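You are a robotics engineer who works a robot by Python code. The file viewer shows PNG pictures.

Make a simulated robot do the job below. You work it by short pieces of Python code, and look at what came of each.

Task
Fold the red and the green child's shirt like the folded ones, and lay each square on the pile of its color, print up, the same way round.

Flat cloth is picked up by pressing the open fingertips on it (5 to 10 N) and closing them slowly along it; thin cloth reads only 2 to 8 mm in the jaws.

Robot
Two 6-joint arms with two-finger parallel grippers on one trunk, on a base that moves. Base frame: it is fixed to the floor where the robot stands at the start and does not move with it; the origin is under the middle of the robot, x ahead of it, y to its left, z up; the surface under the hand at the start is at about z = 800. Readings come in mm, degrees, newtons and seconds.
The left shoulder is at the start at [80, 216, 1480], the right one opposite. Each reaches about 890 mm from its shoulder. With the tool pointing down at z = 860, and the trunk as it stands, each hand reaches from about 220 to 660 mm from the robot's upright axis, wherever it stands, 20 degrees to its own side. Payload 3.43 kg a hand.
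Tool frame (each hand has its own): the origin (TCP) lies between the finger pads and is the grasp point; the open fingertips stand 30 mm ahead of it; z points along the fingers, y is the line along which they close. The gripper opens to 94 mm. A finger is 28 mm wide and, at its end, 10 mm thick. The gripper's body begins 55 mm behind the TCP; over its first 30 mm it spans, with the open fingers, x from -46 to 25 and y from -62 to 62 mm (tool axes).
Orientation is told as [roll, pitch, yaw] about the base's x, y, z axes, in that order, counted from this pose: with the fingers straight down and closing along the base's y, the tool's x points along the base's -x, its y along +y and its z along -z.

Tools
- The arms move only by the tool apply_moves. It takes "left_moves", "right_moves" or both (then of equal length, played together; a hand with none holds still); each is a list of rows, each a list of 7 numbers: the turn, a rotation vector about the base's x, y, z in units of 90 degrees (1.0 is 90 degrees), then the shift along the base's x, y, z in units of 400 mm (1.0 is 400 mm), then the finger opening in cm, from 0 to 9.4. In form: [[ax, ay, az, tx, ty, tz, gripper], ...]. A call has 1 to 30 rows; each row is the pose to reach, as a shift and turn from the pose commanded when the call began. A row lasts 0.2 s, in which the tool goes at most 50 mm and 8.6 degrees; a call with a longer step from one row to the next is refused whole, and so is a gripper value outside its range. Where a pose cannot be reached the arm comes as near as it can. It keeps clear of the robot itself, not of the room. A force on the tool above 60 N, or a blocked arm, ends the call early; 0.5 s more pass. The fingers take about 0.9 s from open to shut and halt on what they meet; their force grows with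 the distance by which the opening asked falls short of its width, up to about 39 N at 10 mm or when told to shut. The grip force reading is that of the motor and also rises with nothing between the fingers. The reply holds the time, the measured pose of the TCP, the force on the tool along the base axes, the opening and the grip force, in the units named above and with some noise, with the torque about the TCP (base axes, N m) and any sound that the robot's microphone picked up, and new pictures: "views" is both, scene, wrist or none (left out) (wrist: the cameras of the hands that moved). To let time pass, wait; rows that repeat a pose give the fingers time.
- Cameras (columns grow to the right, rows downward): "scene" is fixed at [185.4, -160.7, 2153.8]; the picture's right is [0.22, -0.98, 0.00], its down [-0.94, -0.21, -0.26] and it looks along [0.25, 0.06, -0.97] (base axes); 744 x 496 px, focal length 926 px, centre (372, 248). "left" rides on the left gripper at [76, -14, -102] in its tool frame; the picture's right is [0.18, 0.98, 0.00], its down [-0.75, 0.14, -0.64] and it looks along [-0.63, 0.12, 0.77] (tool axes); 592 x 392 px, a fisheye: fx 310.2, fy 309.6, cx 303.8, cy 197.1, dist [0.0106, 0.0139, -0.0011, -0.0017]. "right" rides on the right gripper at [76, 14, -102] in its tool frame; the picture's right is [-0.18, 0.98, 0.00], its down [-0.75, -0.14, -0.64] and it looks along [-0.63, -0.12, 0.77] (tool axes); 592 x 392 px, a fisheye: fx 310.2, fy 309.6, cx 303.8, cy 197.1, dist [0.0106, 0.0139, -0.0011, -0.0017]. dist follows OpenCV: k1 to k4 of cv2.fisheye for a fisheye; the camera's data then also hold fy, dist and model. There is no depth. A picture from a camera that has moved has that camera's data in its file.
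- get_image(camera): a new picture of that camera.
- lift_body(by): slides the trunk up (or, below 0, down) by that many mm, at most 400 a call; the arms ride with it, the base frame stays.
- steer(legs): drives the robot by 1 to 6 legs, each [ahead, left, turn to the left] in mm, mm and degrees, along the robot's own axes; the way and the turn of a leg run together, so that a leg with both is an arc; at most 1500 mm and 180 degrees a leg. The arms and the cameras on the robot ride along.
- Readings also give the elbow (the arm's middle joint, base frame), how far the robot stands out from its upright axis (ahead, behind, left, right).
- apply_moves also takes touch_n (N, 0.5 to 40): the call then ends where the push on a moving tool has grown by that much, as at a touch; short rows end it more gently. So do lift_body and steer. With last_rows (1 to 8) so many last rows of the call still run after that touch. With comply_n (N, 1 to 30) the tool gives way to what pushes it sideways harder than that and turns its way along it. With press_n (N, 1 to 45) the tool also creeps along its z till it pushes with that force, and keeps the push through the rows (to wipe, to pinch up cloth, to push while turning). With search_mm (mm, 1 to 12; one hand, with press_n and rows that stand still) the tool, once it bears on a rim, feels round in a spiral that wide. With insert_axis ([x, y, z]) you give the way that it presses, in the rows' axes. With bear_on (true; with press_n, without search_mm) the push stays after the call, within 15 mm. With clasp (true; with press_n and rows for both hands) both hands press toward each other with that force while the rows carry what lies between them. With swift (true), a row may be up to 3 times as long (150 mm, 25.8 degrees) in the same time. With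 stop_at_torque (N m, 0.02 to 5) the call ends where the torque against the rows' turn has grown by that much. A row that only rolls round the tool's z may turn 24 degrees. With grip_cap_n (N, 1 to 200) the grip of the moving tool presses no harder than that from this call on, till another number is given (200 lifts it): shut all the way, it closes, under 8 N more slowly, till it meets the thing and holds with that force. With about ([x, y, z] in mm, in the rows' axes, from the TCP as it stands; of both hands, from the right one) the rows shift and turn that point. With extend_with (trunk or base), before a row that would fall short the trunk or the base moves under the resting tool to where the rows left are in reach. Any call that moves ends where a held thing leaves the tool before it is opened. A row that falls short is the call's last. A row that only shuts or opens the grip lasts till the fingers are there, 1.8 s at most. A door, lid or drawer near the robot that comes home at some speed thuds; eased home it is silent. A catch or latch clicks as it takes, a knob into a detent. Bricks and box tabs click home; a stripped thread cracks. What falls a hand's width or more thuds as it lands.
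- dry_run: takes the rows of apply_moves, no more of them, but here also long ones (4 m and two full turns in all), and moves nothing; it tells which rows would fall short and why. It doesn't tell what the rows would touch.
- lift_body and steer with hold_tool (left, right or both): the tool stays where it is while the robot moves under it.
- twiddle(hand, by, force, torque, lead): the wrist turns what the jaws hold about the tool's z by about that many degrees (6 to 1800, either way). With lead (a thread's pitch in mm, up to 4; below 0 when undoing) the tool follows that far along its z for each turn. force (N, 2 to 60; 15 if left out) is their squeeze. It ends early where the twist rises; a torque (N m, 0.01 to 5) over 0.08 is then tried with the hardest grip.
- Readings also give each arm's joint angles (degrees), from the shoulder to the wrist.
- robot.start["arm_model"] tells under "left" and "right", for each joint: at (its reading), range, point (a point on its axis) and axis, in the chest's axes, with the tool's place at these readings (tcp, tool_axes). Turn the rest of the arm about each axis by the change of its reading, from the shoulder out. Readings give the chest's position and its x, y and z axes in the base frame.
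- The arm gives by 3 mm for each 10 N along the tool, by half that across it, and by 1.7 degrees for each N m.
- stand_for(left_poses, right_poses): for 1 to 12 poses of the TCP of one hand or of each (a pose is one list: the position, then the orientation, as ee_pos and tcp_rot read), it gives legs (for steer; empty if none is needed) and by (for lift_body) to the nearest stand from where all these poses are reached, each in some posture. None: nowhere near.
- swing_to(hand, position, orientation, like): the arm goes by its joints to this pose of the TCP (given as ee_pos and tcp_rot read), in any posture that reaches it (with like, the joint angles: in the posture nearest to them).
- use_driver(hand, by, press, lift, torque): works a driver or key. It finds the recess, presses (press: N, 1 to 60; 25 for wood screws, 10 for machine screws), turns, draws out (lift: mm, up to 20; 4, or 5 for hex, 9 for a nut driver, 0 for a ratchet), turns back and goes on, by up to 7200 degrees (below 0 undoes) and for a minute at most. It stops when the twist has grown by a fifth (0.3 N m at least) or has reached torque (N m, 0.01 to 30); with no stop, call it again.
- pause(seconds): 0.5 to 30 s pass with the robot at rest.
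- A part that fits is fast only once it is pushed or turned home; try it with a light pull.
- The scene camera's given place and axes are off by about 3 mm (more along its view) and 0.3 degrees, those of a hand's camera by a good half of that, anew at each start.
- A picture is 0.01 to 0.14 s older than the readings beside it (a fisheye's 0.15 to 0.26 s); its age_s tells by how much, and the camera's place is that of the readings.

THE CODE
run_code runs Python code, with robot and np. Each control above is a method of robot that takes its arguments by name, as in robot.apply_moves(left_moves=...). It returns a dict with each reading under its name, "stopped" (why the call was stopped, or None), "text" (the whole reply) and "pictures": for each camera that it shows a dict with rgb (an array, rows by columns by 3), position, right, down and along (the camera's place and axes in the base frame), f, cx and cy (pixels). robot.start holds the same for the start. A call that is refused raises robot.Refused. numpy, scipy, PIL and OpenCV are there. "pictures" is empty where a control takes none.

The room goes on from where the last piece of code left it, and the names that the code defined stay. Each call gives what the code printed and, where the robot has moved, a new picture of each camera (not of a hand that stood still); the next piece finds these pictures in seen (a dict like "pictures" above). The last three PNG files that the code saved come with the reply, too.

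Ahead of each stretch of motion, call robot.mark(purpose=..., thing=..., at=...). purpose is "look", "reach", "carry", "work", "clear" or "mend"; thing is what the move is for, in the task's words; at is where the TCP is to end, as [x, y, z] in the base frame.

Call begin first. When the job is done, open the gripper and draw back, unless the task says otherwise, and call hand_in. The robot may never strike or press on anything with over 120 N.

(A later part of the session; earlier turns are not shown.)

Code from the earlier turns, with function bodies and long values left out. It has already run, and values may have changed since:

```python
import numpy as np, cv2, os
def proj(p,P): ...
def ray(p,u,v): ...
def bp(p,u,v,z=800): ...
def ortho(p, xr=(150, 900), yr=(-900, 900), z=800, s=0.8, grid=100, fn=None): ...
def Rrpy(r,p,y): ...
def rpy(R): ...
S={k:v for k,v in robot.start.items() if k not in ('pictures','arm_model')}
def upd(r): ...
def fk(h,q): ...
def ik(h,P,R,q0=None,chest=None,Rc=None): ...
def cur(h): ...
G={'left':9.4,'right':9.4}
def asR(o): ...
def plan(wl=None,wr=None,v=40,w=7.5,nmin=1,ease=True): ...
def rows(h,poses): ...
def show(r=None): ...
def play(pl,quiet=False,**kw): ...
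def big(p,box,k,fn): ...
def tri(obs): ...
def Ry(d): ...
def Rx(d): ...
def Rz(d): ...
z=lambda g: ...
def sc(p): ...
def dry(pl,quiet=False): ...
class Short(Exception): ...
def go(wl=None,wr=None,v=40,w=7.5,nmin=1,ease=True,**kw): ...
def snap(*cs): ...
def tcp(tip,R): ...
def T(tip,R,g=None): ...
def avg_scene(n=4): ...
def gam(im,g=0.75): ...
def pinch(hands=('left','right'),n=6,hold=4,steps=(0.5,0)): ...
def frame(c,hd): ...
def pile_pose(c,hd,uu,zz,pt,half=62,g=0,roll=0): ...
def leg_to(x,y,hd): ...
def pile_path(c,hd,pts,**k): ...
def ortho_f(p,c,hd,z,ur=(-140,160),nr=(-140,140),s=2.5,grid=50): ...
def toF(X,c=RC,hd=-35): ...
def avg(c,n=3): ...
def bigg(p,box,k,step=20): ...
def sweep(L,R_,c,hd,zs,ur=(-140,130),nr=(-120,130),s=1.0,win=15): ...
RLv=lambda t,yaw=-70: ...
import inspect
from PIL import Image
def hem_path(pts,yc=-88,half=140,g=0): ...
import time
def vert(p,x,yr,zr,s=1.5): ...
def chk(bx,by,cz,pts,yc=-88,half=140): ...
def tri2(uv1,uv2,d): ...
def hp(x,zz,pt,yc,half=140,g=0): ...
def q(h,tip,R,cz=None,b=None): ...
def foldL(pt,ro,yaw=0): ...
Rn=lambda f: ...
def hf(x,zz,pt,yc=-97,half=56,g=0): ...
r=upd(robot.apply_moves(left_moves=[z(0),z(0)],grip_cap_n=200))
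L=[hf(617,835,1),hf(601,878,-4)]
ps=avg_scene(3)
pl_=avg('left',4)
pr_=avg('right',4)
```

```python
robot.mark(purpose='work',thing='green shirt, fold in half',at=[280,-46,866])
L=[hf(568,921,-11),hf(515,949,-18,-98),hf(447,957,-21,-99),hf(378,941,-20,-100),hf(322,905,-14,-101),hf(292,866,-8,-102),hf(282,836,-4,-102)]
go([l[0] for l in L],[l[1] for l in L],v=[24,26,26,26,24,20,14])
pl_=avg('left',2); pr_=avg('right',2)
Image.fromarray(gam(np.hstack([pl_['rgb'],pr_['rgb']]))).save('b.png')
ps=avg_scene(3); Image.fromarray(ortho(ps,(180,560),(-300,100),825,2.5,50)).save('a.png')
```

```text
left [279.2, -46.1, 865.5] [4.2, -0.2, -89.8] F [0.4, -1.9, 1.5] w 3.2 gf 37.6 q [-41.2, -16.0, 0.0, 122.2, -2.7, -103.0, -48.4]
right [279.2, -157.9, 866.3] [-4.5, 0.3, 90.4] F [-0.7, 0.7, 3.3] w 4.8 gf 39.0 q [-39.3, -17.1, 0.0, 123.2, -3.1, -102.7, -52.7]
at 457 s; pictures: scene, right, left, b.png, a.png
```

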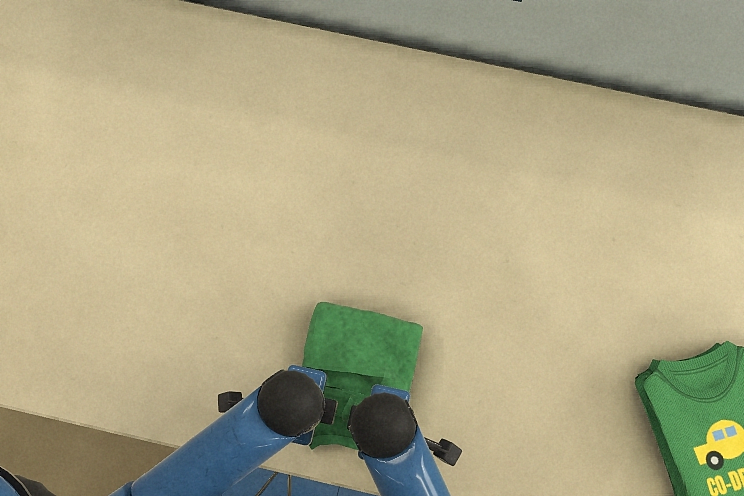

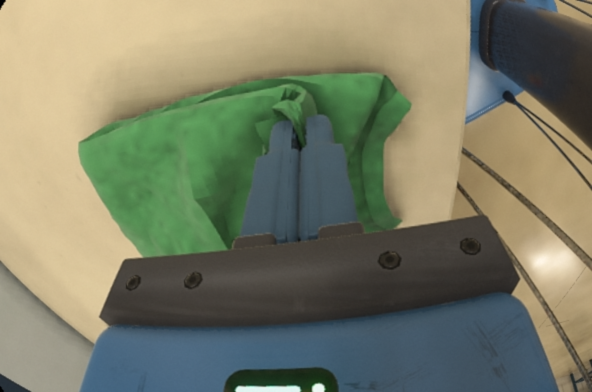

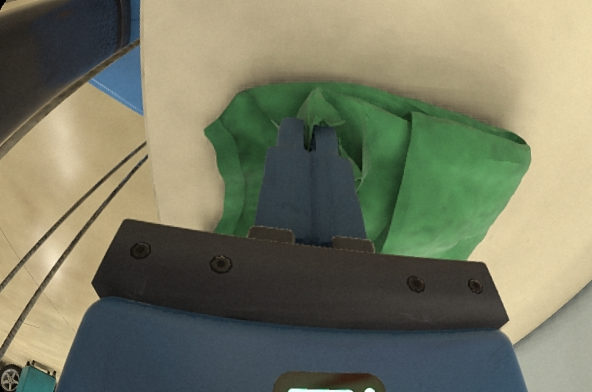

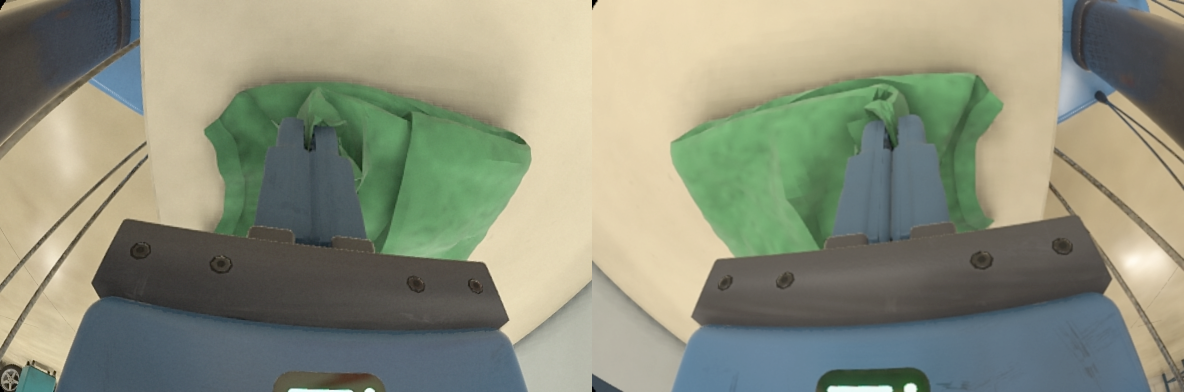

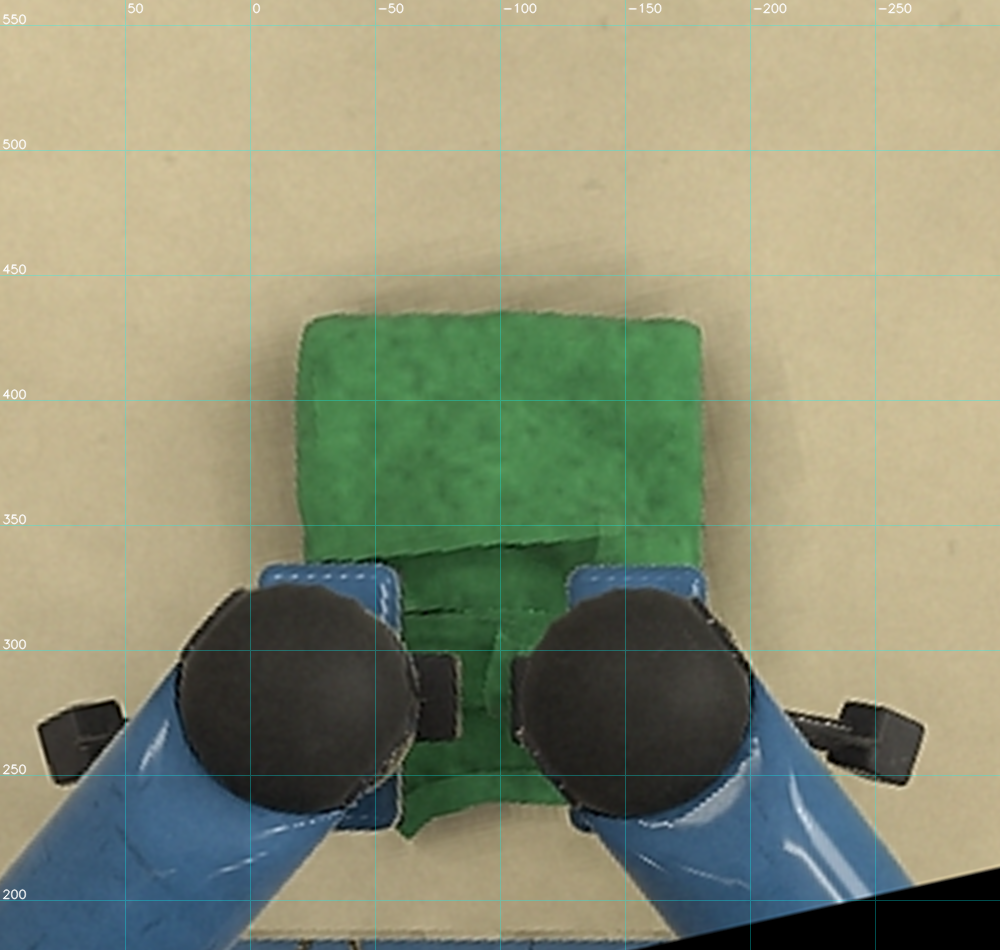

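```python
pl_=avg('left',4); pr_=avg('right',4); ps=avg_scene(8)
Image.fromarray(bigg(pl_,(190,60,550,280),3.5,20) if False else bigg(pl_,(190,60,550,280),3,20)).save('a.png')
Image.fromarray(bigg(pr_,(60,50,420,270),3,20)).save('b.png')
Image.fromarray(gam(ortho(ps,(200,460),(-210,10),830,4,20))).save('c.png')
```

```text
at 459 s; pictures: a.png, b.png, c.png
```

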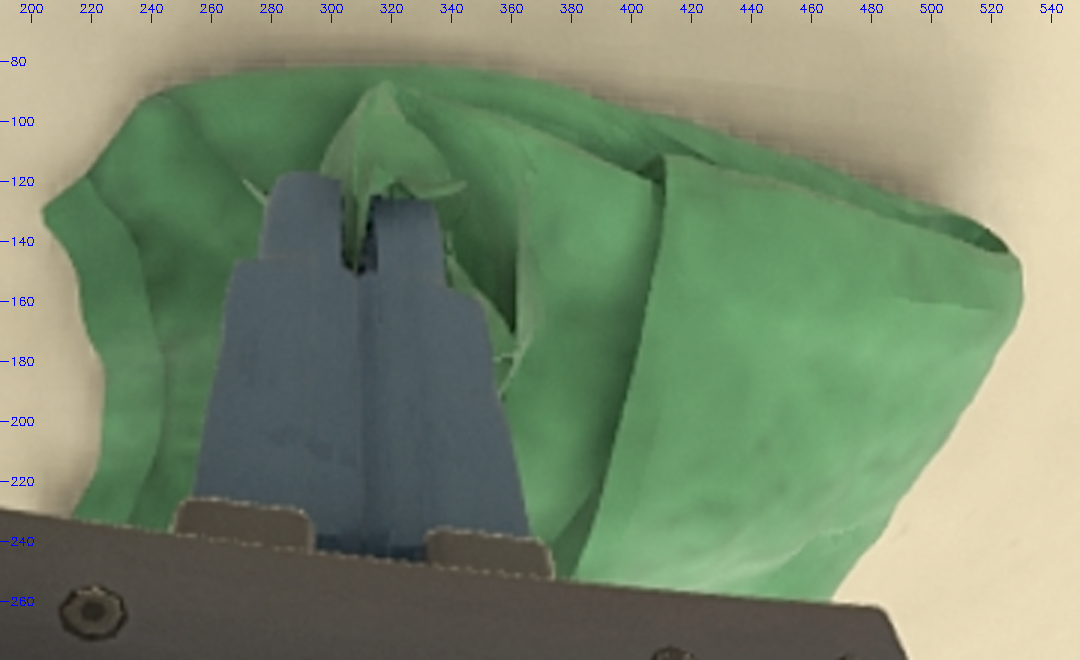

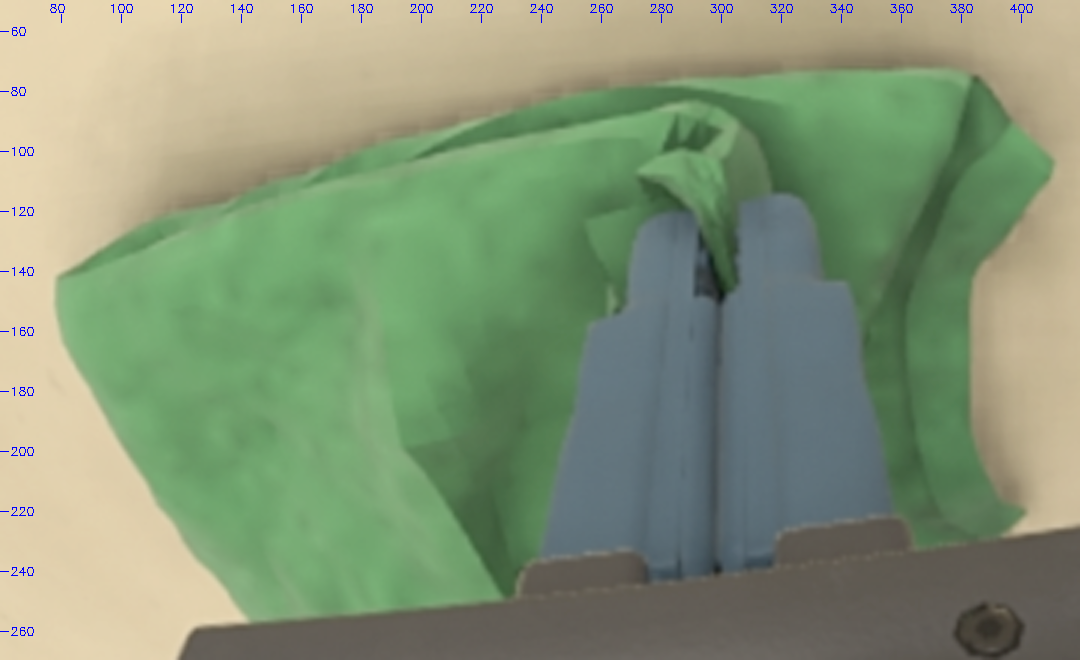

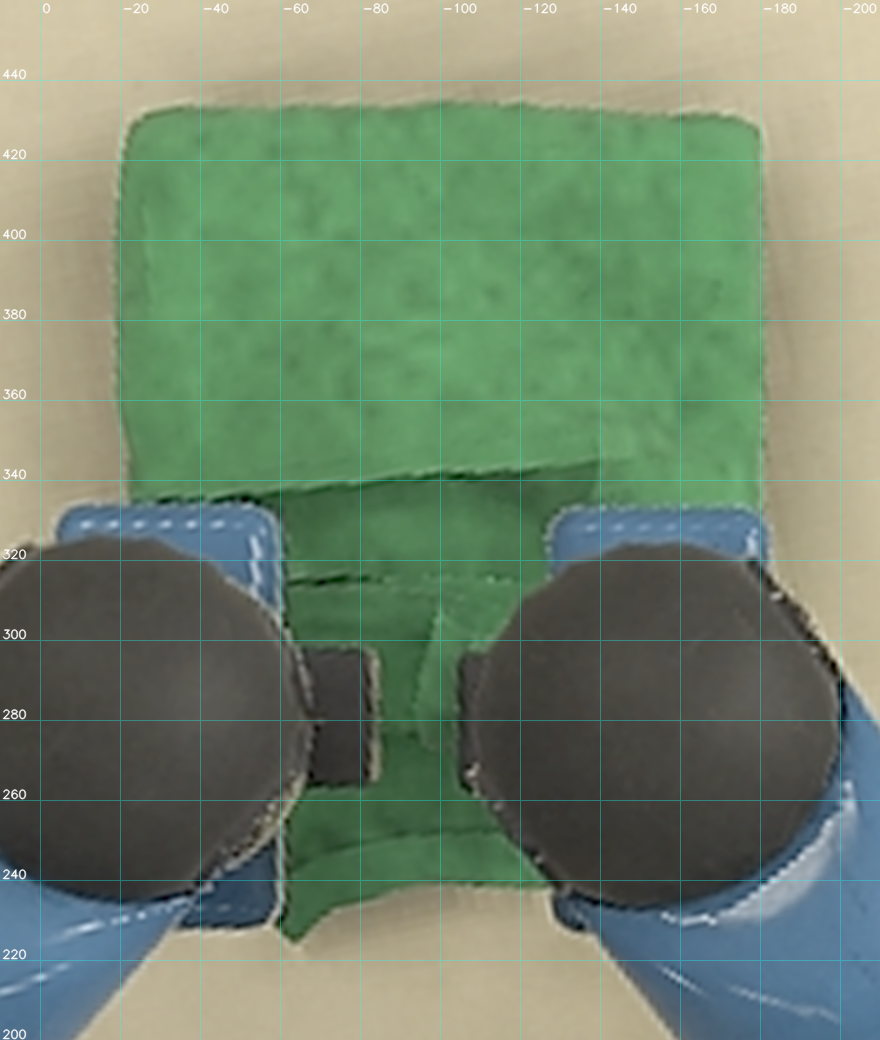

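```python
robot.mark(purpose='work',thing='green shirt, smooth the hem',at=[226,-46,856])
a,b=hf(276,830,-3,-102); go([a],[b],v=10)
upd(robot.apply_moves(left_moves=[z(3.0)],right_moves=[z(3.0)])); G['left']=G['right']=3.0
L=[hf(250,827,-1,-102,g=3.0),hf(226,824,2,-102,g=3.0),hf(222,850,2,-102,g=3.2),hf(270,888,0,-101,g=4.5),hf(395,888,4,-100,g=6.4)]
pl=plan([l[0] for l in L],[l[1] for l in L],[12,12,20,36,36]); ok=dry(pl)
if ok:
    robot.mark(purpose='reach',thing='green shirt, fold edge',at=[397,-44,918])
    play(pl); show()
    pl_=avg('left',3); pr_=avg('right',3)
    Image.fromarray(gam(np.hstack([pl_['rgb'],pr_['rgb']]))).save('b.png')
    ps=avg_scene(4); Image.fromarray(gam(ortho(ps,(180,500),(-260,60),825,3,20))).save('a.png')
```

```text
left [275.1, -46.4, 860.0] [2.8, 0.4, -89.8] F [0.4, -1.7, 1.2] w 3.2 gf 37.5 q [-41.5, -15.9, 0.0, 121.1, -2.3, -103.5, -48.1]
right [274.9, -157.5, 860.4] [-2.9, 0.2, 89.8] F [0.0, -0.7, 2.1] w 4.8 gf 39.3 q [-39.1, -17.0, 0.0, 122.1, -2.0, -103.0, -51.9]
12 rows; left hand would fall short: row 8, 9, 10, 11, 12 (row 8: joint 5 at its end (1 is at the shoulder); short by 13.0 mm and 0.0 degrees; the last pose is in reach with the trunk moved by 50.0 mm; with extend_with the robot looks for a place from which the rows are in reach)
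right hand would fall short: row 8, 9, 10, 11, 12 (row 8: joint 5 at its end (1 is at the shoulder); short by 13.0 mm and 0.0 degrees; the last pose is in reach with the trunk moved by 50.0 mm; with extend_with the robot looks for a place from which the rows are in reach)
at 462 s; pictures: scene, right, left
```

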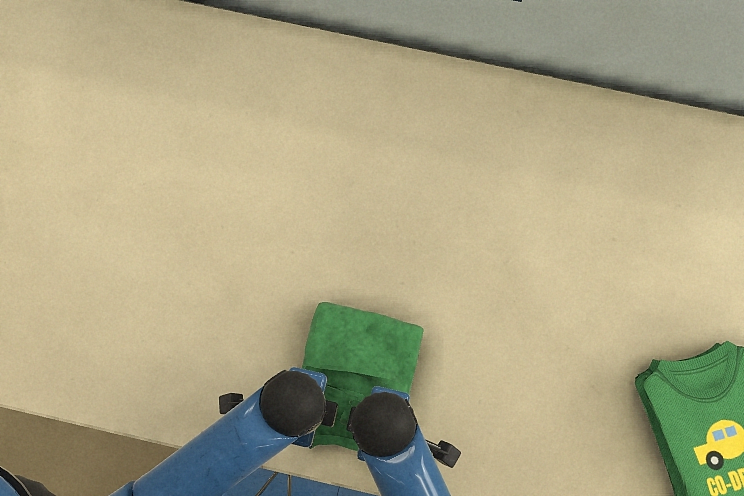

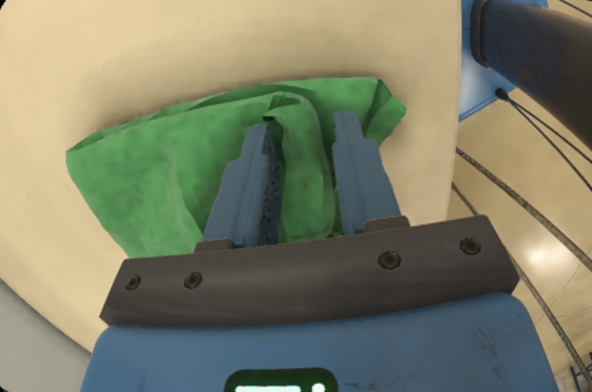

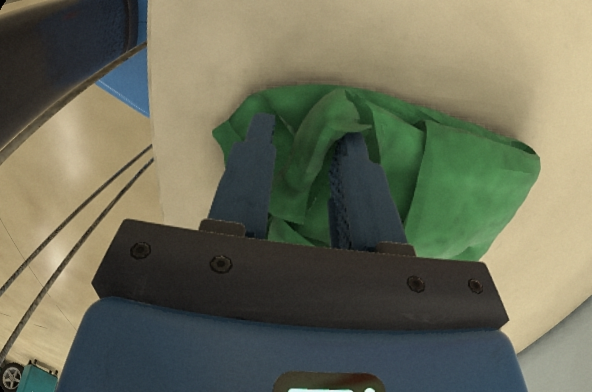

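```python
robot.mark(purpose='work',thing='green shirt, smooth the hem',at=[224,-46,854])
L=[hf(250,826,-1,-102,g=3.0),hf(222,823,1,-102,g=3.0)]
go([l[0] for l in L],[l[1] for l in L],v=12)
r=upd(robot.lift_body(by=70)); print(r['stopped'],S['chest position'])
robot.mark(purpose='reach',thing='green shirt, fold edge',at=[385,-44,922])
L=[hf(300,895,1,-101,g=4.5),hf(385,892,3,-100,g=6.4)]
go([l[0] for l in L],[l[1] for l in L],v=36)
pl_=avg('left',3); pr_=avg('right',3)
Image.fromarray(gam(np.hstack([pl_['rgb'],pr_['rgb']]))).save('b.png')
ps=avg_scene(4); Image.fromarray(gam(ortho(ps,(180,500),(-260,60),825,3,20))).save('a.png')
Image.fromarray(gam(np.hstack([ortho(p,(190,470),(-210,10),825,3,20) for p in (pl_,pr_)]))).save('c.png')
```

```text
left [222.0, -45.8, 853.4] [-0.5, -0.3, -90.3] F [1.0, -1.2, 0.9] w 30.4 gf 0.1 q [-48.1, -21.2, 0.0, 124.0, 0.6, -102.9, -41.2]
right [221.9, -158.2, 852.8] [1.0, -0.1, 89.8] F [0.0, 0.2, 1.0] w 29.8 gf 0.1 q [-45.3, -22.3, 0.0, 124.7, 0.8, -102.9, -45.2]
None [-4.9, -92.4, 1444.7]
left [386.7, -43.5, 922.3] [-3.1, 0.3, -89.9] F [0.3, -2.1, -0.2] w 64.3 gf 0.1 q [-26.7, 1.1, 0.0, 103.4, 1.2, -107.5, -62.0]
right [386.8, -156.1, 922.4] [3.2, -0.2, 90.3] F [-0.5, -0.1, 0.9] w 63.7 gf 0.1 q [-25.8, 1.0, 0.0, 103.6, 1.6, -107.4, -64.8]
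at 467 s; pictures: scene, right, left, b.png, a.png, c.png
```

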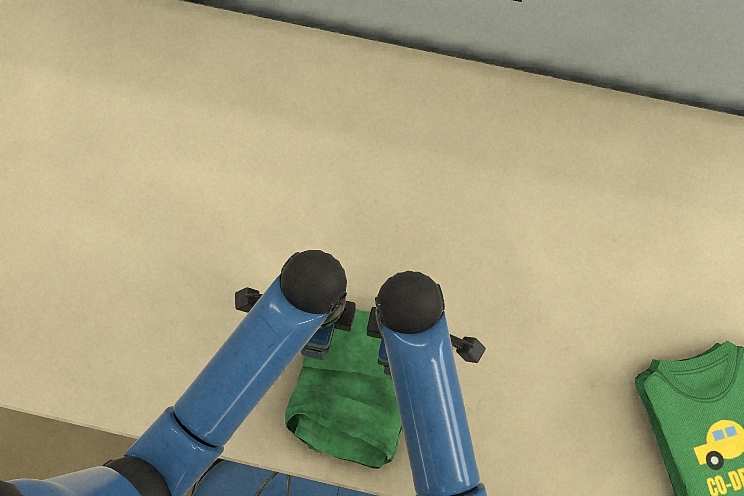

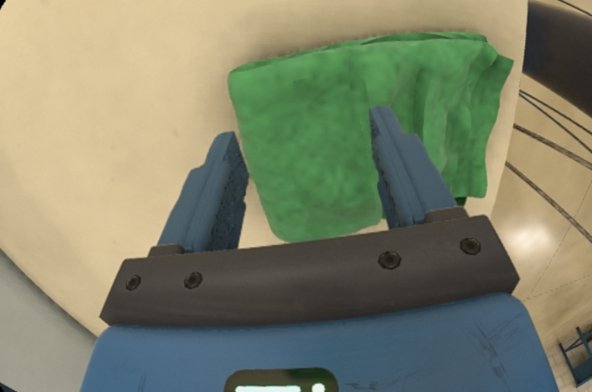

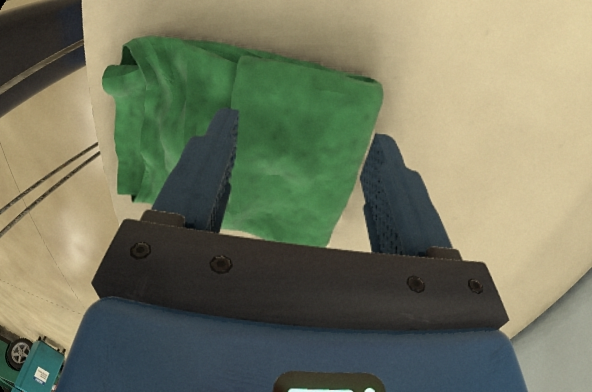

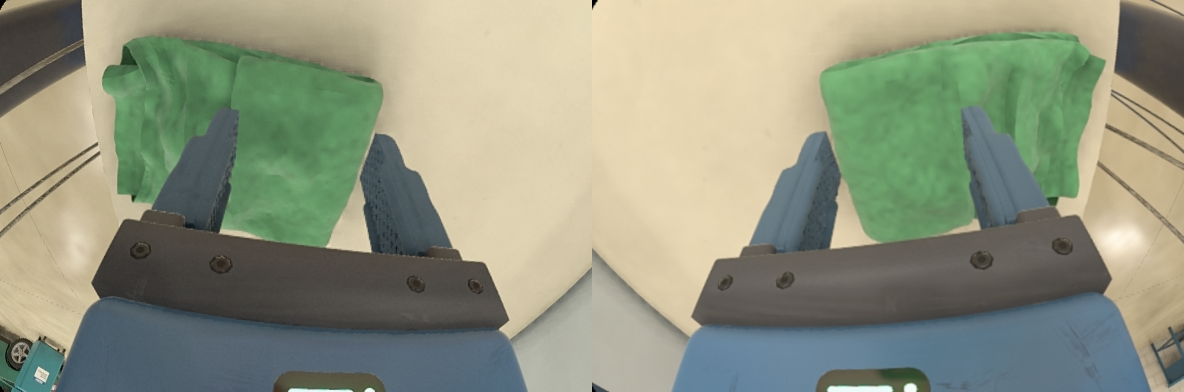

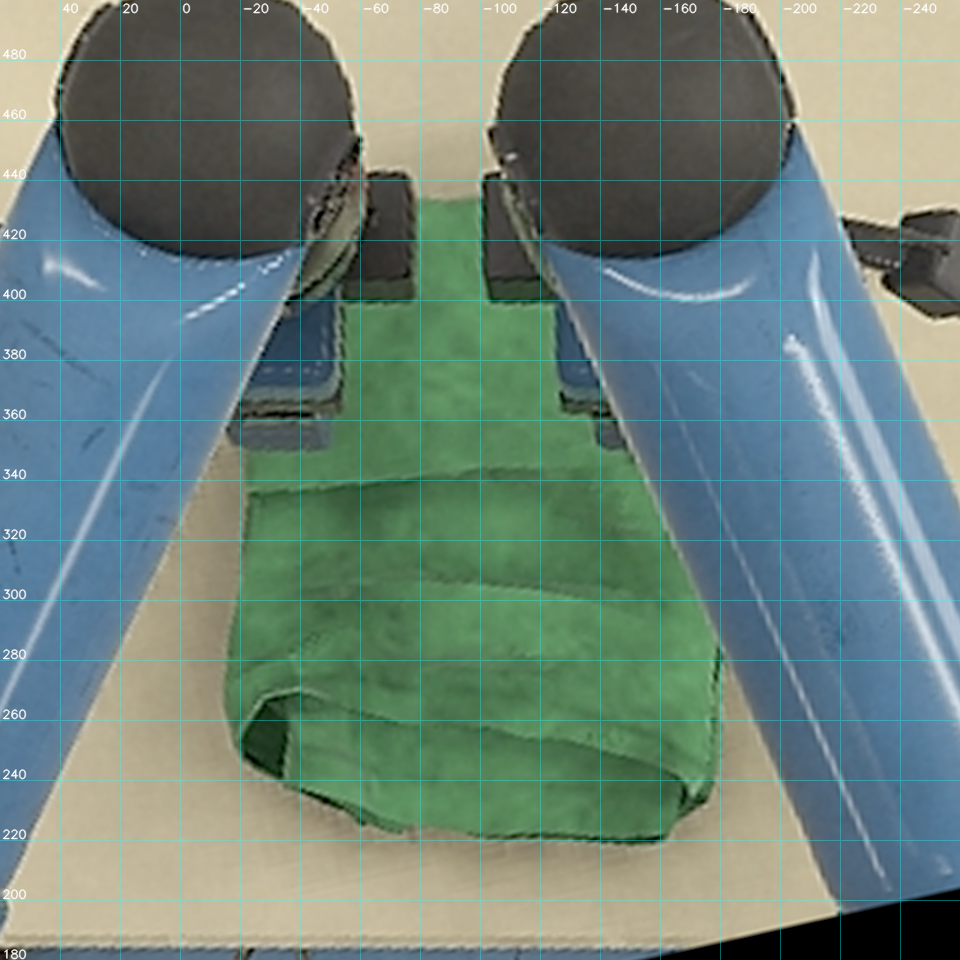

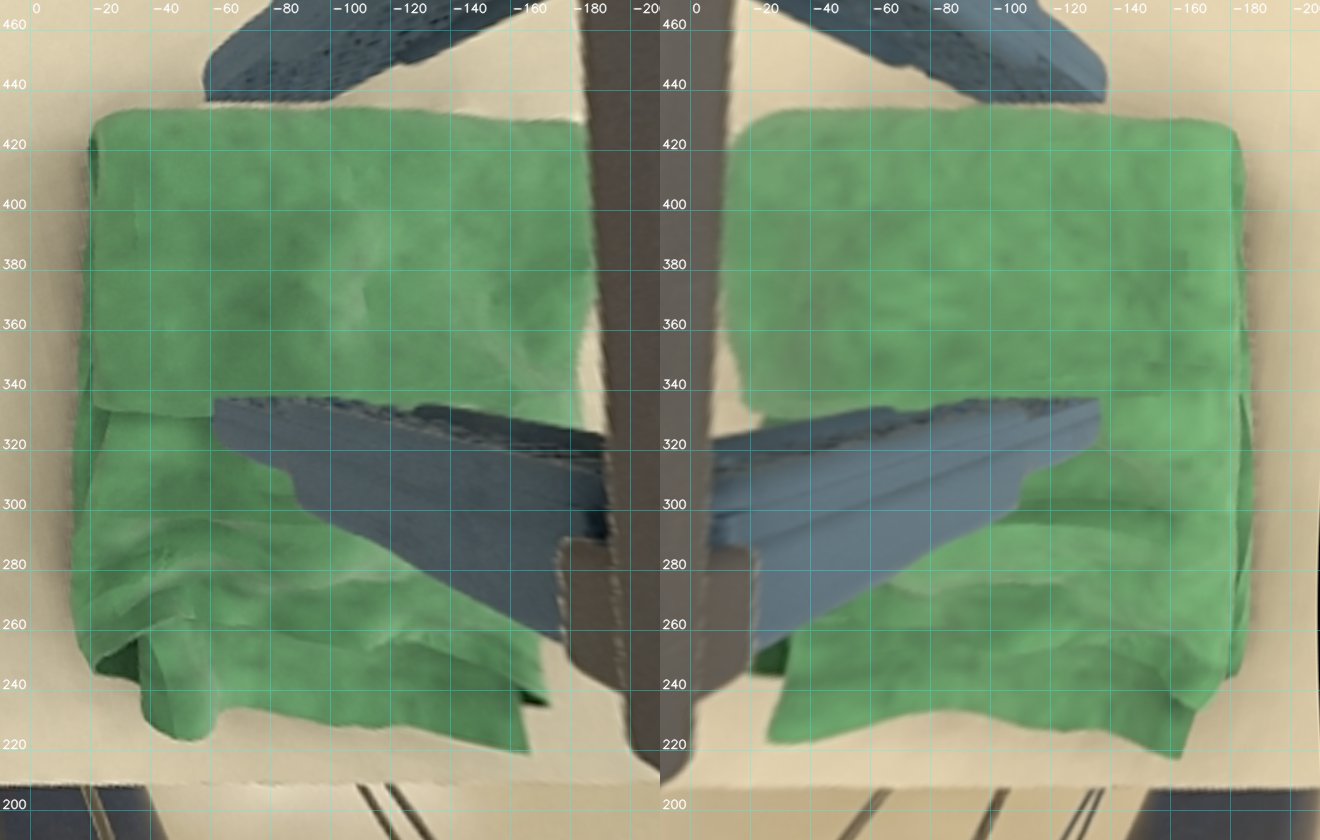

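```python
robot.mark(purpose='reach',thing='green shirt, fold edge',at=[414,-45,842])
L=[hf(411,852,11,-100,55,6.4),hf(408,812,12,-100,55,6.4)]
go([l[0] for l in L],[l[1] for l in L],v=[22,12])
pinch(n=7,steps=(0,))
pl_=avg('left',2); pr_=avg('right',2)
Image.fromarray(gam(np.hstack([pl_['rgb'],pr_['rgb']]))).save('b.png')
ps=avg_scene(3); Image.fromarray(gam(ortho(ps,(180,500),(-260,60),825,3,20))).save('a.png')
```

```text
left [413.7, -45.2, 842.0] [-12.1, -0.2, -89.9] F [0.7, -0.8, 0.7] w 64.3 gf 0.1 q [-22.9, 9.8, 0.0, 77.6, 5.1, -98.4, -66.0]
right [414.1, -155.1, 841.5] [11.6, -0.1, 89.9] F [-0.3, 0.6, 3.4] w 63.7 gf 0.0 q [-22.6, 9.7, 0.0, 77.7, 4.5, -98.1, -67.9]
left [412.2, -46.0, 838.3] [-12.6, -0.3, -90.2] F [-1.2, -2.2, 8.5] w 9.9 gf 37.8 q [-23.0, 10.2, 0.0, 76.3, 5.4, -97.9, -66.2]
right [412.1, -154.9, 837.0] [12.0, -0.2, 89.9] F [-2.3, 0.6, 7.5] w 8.6 gf 39.2 q [-22.6, 9.9, 0.0, 76.5, 4.7, -97.5, -68.0]
dt 3.5
at 473 s; pictures: scene, right, left, b.png, a.png
```

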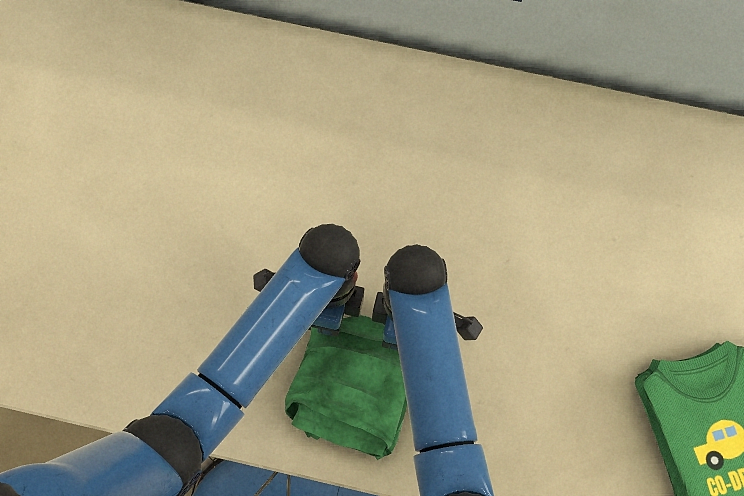

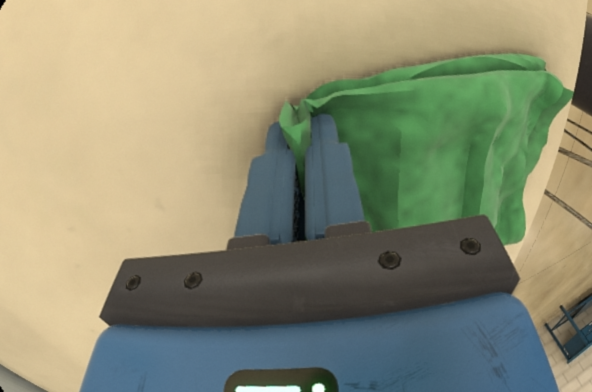

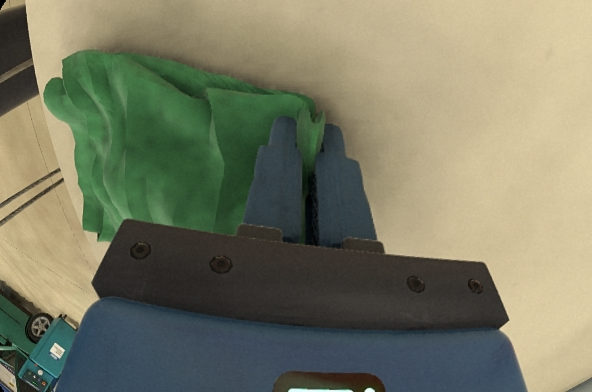

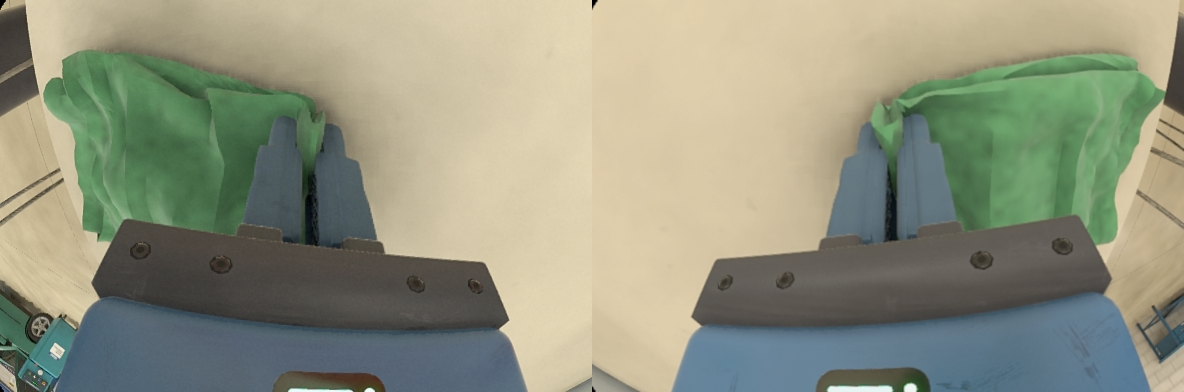

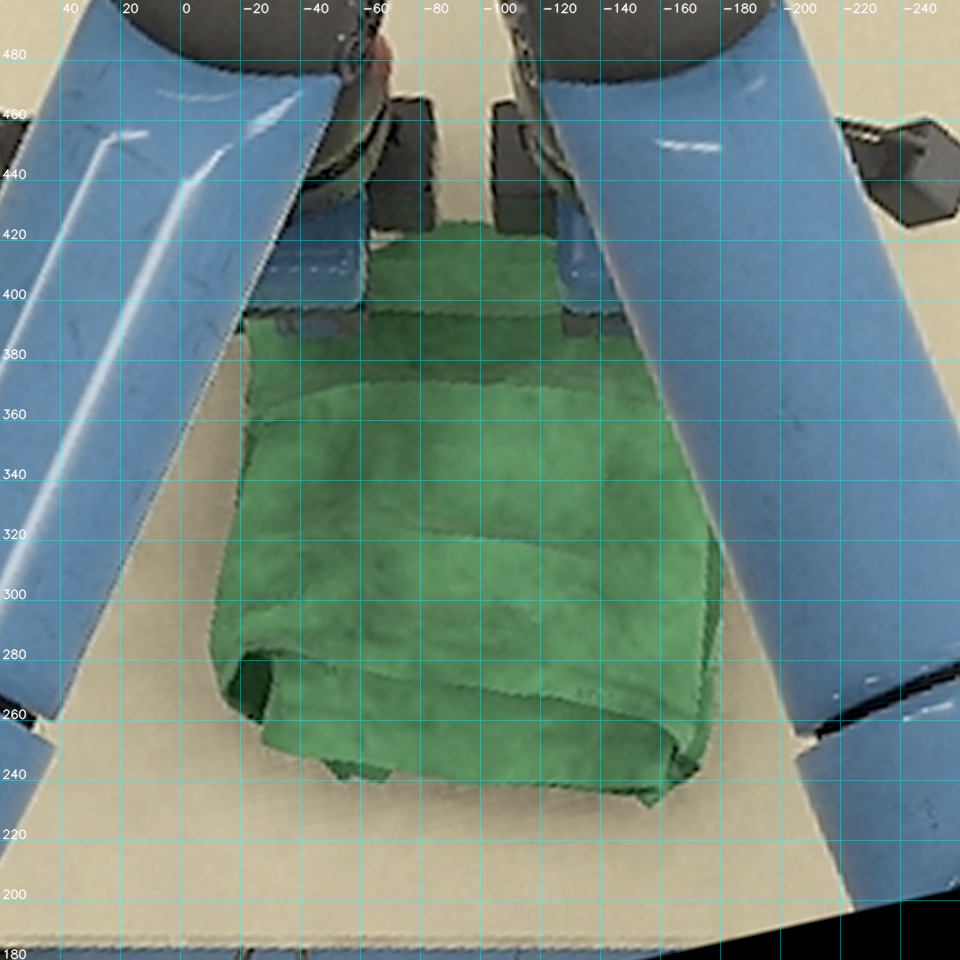

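```python
robot.mark(purpose='carry',thing='green shirt',at=[451,-45,1116])
L=[hf(404,850,6,-100,55),hf(408,920,-9,-100,55),hf(435,1010,-21,-100,55),hf(465,1090,-29,-100,55)]
go([l[0] for l in L],[l[1] for l in L],v=[16,22,28,28])
time.sleep(1)
pl_=avg('left',3); pr_=avg('right',3)
Image.fromarray(gam(np.hstack([pl_['rgb'],pr_['rgb']]))).save('b.png')
ps=avg_scene(6); Image.fromarray(gam(ortho(ps,(200,560),(-780,-420),853,3,20))).save('a.png')
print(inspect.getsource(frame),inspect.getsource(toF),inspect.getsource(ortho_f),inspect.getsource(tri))
```

```text
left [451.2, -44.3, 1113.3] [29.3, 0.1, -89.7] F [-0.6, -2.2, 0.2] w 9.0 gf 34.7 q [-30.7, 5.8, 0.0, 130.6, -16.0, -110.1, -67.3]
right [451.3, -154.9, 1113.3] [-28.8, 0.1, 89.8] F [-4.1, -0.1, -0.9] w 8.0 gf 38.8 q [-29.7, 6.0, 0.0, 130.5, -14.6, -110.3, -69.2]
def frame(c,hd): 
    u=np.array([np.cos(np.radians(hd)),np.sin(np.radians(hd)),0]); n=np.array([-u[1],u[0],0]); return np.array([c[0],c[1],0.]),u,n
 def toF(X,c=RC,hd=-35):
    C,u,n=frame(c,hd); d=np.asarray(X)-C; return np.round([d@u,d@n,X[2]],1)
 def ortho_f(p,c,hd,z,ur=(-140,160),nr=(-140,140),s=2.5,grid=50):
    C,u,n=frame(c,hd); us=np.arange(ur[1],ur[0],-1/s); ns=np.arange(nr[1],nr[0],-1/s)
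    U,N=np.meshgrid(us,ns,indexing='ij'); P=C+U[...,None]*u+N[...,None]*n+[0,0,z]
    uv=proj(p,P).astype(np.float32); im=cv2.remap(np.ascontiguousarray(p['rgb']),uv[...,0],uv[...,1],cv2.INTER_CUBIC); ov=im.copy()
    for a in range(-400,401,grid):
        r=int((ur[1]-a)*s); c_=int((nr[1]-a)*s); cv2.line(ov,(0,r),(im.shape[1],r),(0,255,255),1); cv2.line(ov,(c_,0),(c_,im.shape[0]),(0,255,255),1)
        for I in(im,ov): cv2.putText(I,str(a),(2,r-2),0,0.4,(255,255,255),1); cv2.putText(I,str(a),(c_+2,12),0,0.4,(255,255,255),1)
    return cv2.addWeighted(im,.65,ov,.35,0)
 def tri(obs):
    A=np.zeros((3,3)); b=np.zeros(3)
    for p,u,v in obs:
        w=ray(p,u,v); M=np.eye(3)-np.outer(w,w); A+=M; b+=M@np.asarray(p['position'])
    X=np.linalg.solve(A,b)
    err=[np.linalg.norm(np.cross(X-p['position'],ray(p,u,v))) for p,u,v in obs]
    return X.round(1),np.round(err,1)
at 477 s; pictures: scene, right, left, b.png, a.png
```

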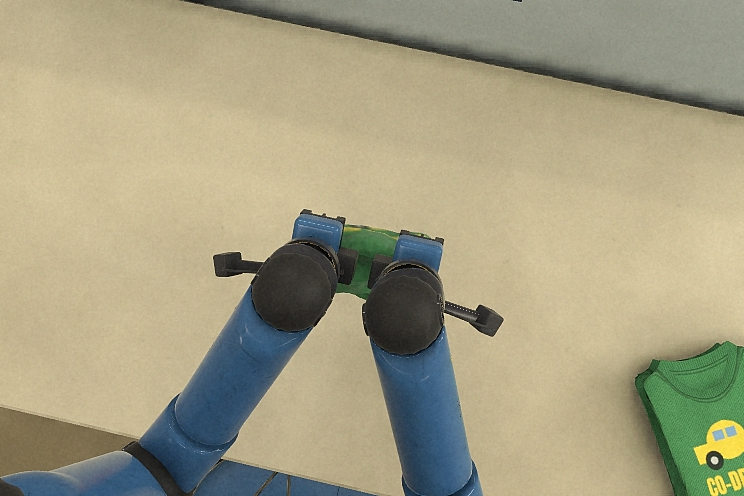

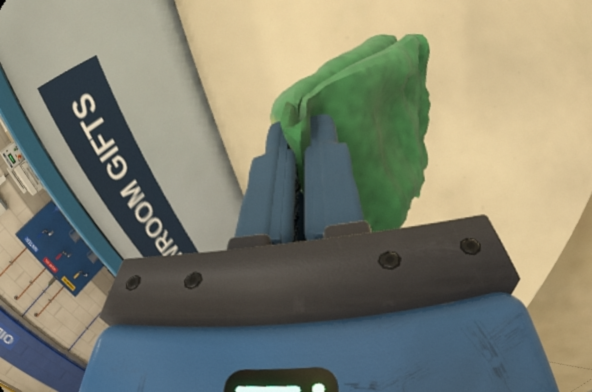

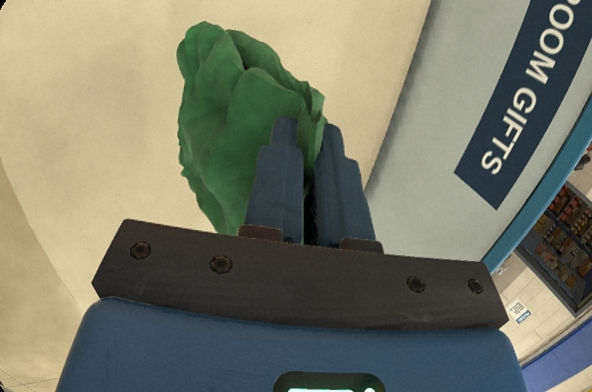

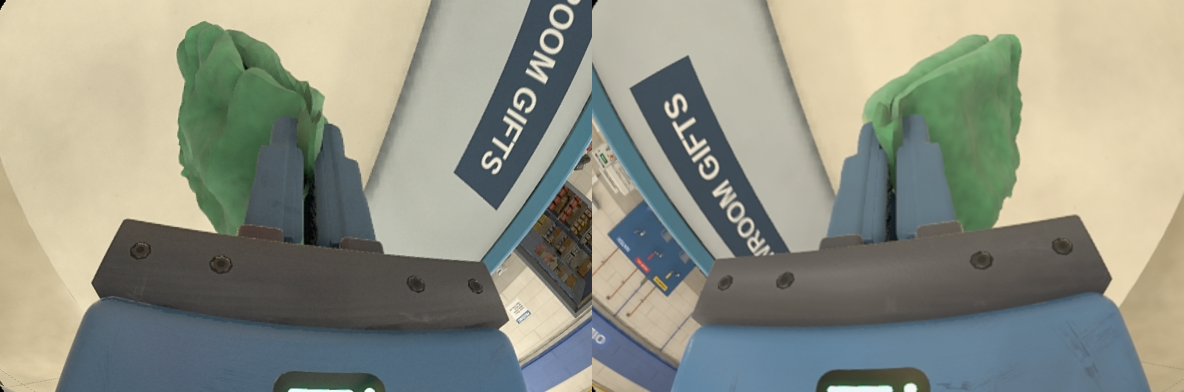

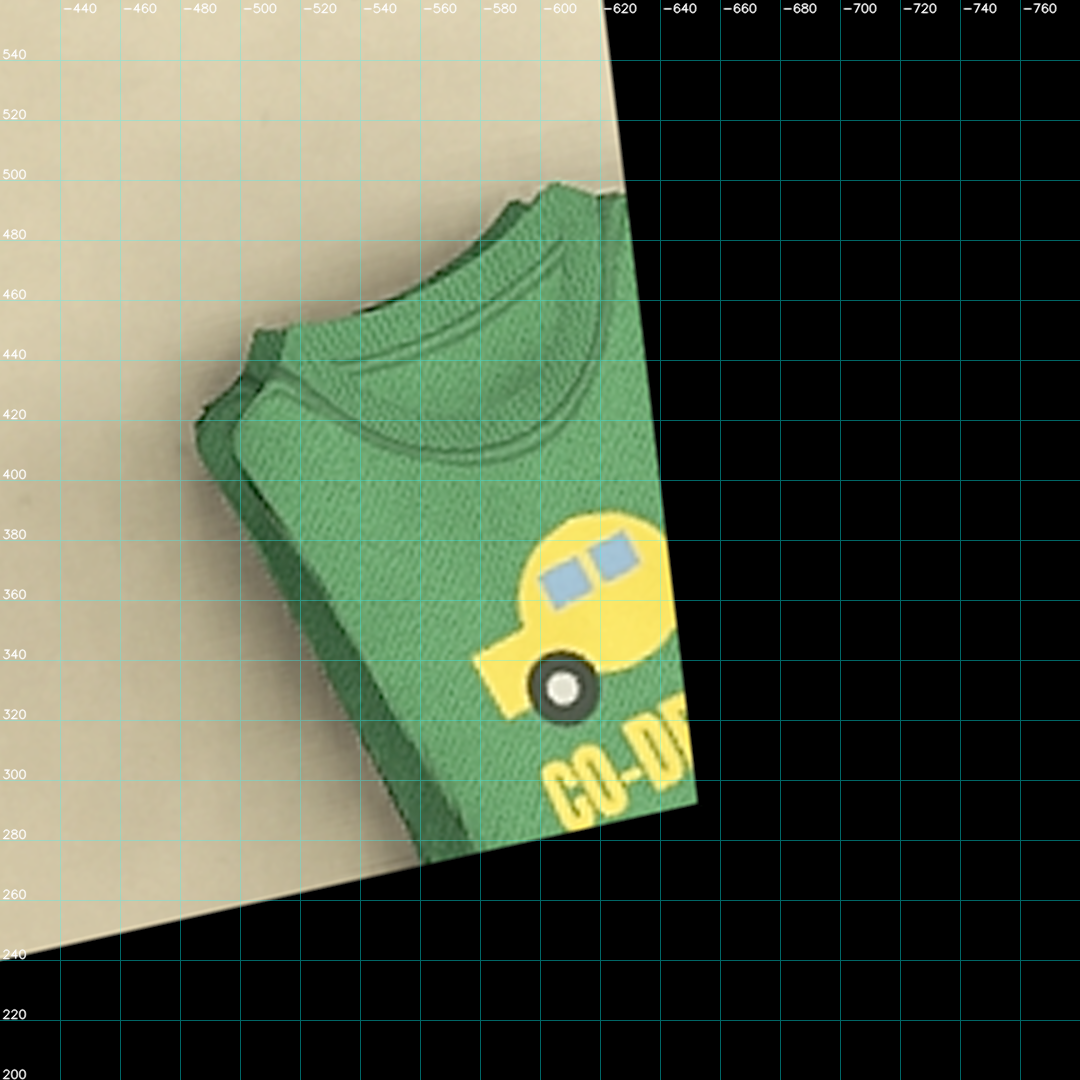

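```python
GC=(381,-614); GH=29.5
# reach check from the planned stand
for u_,zz,pt in ((120,1075,-31),(160,1040,-34),(140,983,-36),(30,927,-37),(-72,877,-33),(-105,885,-30)):
    a,b=pile_pose(GC,GH,u_,zz,pt,55)
    print((u_,zz,pt),[ik(h,w[0],w[1],chest=[-160,-745,1445],Rc=Rz(20)) for h,w in (('left',a),('right',b))])
robot.mark(purpose='carry',thing='green shirt, to the green pile',at=[250,-540,1113])
lg=leg_to(-160,-745,20); print(lg)
r=upd(robot.steer(legs=[lg])); print(r['stopped'],S['robot x, y, heading']); show()
time.sleep(1)
pl_=avg('left',3); pr_=avg('right',3)
Image.fromarray(gam(np.hstack([pl_['rgb'],pr_['rgb']]))).save('b.png')
Image.fromarray(gam(np.hstack([ortho_f(p,GC,GH,853) for p in (pl_,pr_)]))).save('c.png')
```

```text
(120, 1075, -31) [(array([-25.7,  31.1,   0. ,  88. , -17.3, -92.8, -59.7]), 0.0), (array([-11.7,  27.8,   0. ,  93.7,  -1.1, -90.6, -88.2]), 0.0)]
(160, 1040, -34) [(array([-23.9,  32.9,   0. ,  77.1, -18.2, -81.1, -58.4]), 0.0), (array([-11.5,  30. ,   0. ,  82.1,  -1.2, -78.1, -88.1]), 0.0)]
(140, 983, -36) [(array([-25.6,  27.3,   0. ,  75.3, -20.7, -72.9, -54.1]), 0.0), (array([-11.6,  23.5,   0. ,  81.4,  -1.3, -68.9, -87.8]), 0.0)]
(30, 927, -37) [(array([-34.3,  11.7,   0. ,  87.9, -25.8, -72.9, -44.5]), 0.0), (array([-12.3,   4.1,   0. ,  97.6,  -1.8, -64.8, -87. ]), 0.0)]
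(-72, 877, -33) [(array([-43.8,   2.2,   0. ,  92.6, -26.8, -75.3, -34.3]), 0.0), (array([-13.1, -10. ,   0. , 105.3,  -2.2, -62.3, -85.9]), 0.0)]
(-105, 885, -30) [(array([-46.7,   0.1,   0. ,  97.6, -24.9, -80.8, -33.4]), 0.0), (array([-13.4, -13.6,   0. , 111. ,  -2.1, -67.5, -85.8]), 0.0)]
[-261.9, -621.5, 21.0]
None [-158.7, -738.8, 20.4]
left [244.5, -527.5, 1112.6] [29.4, 0.1, -68.5] F [-0.2, -2.4, 0.9] w 9.0 gf 34.3 q [-30.8, 5.7, 0.0, 130.5, -16.0, -109.9, -67.4]
right [284.8, -630.4, 1113.2] [-28.9, 0.1, 111.0] F [-1.4, -0.2, 0.4] w 8.0 gf 38.3 q [-29.8, 5.9, 0.0, 130.6, -14.6, -110.2, -69.0]
at 487 s; pictures: scene, right, left, b.png, c.png
```

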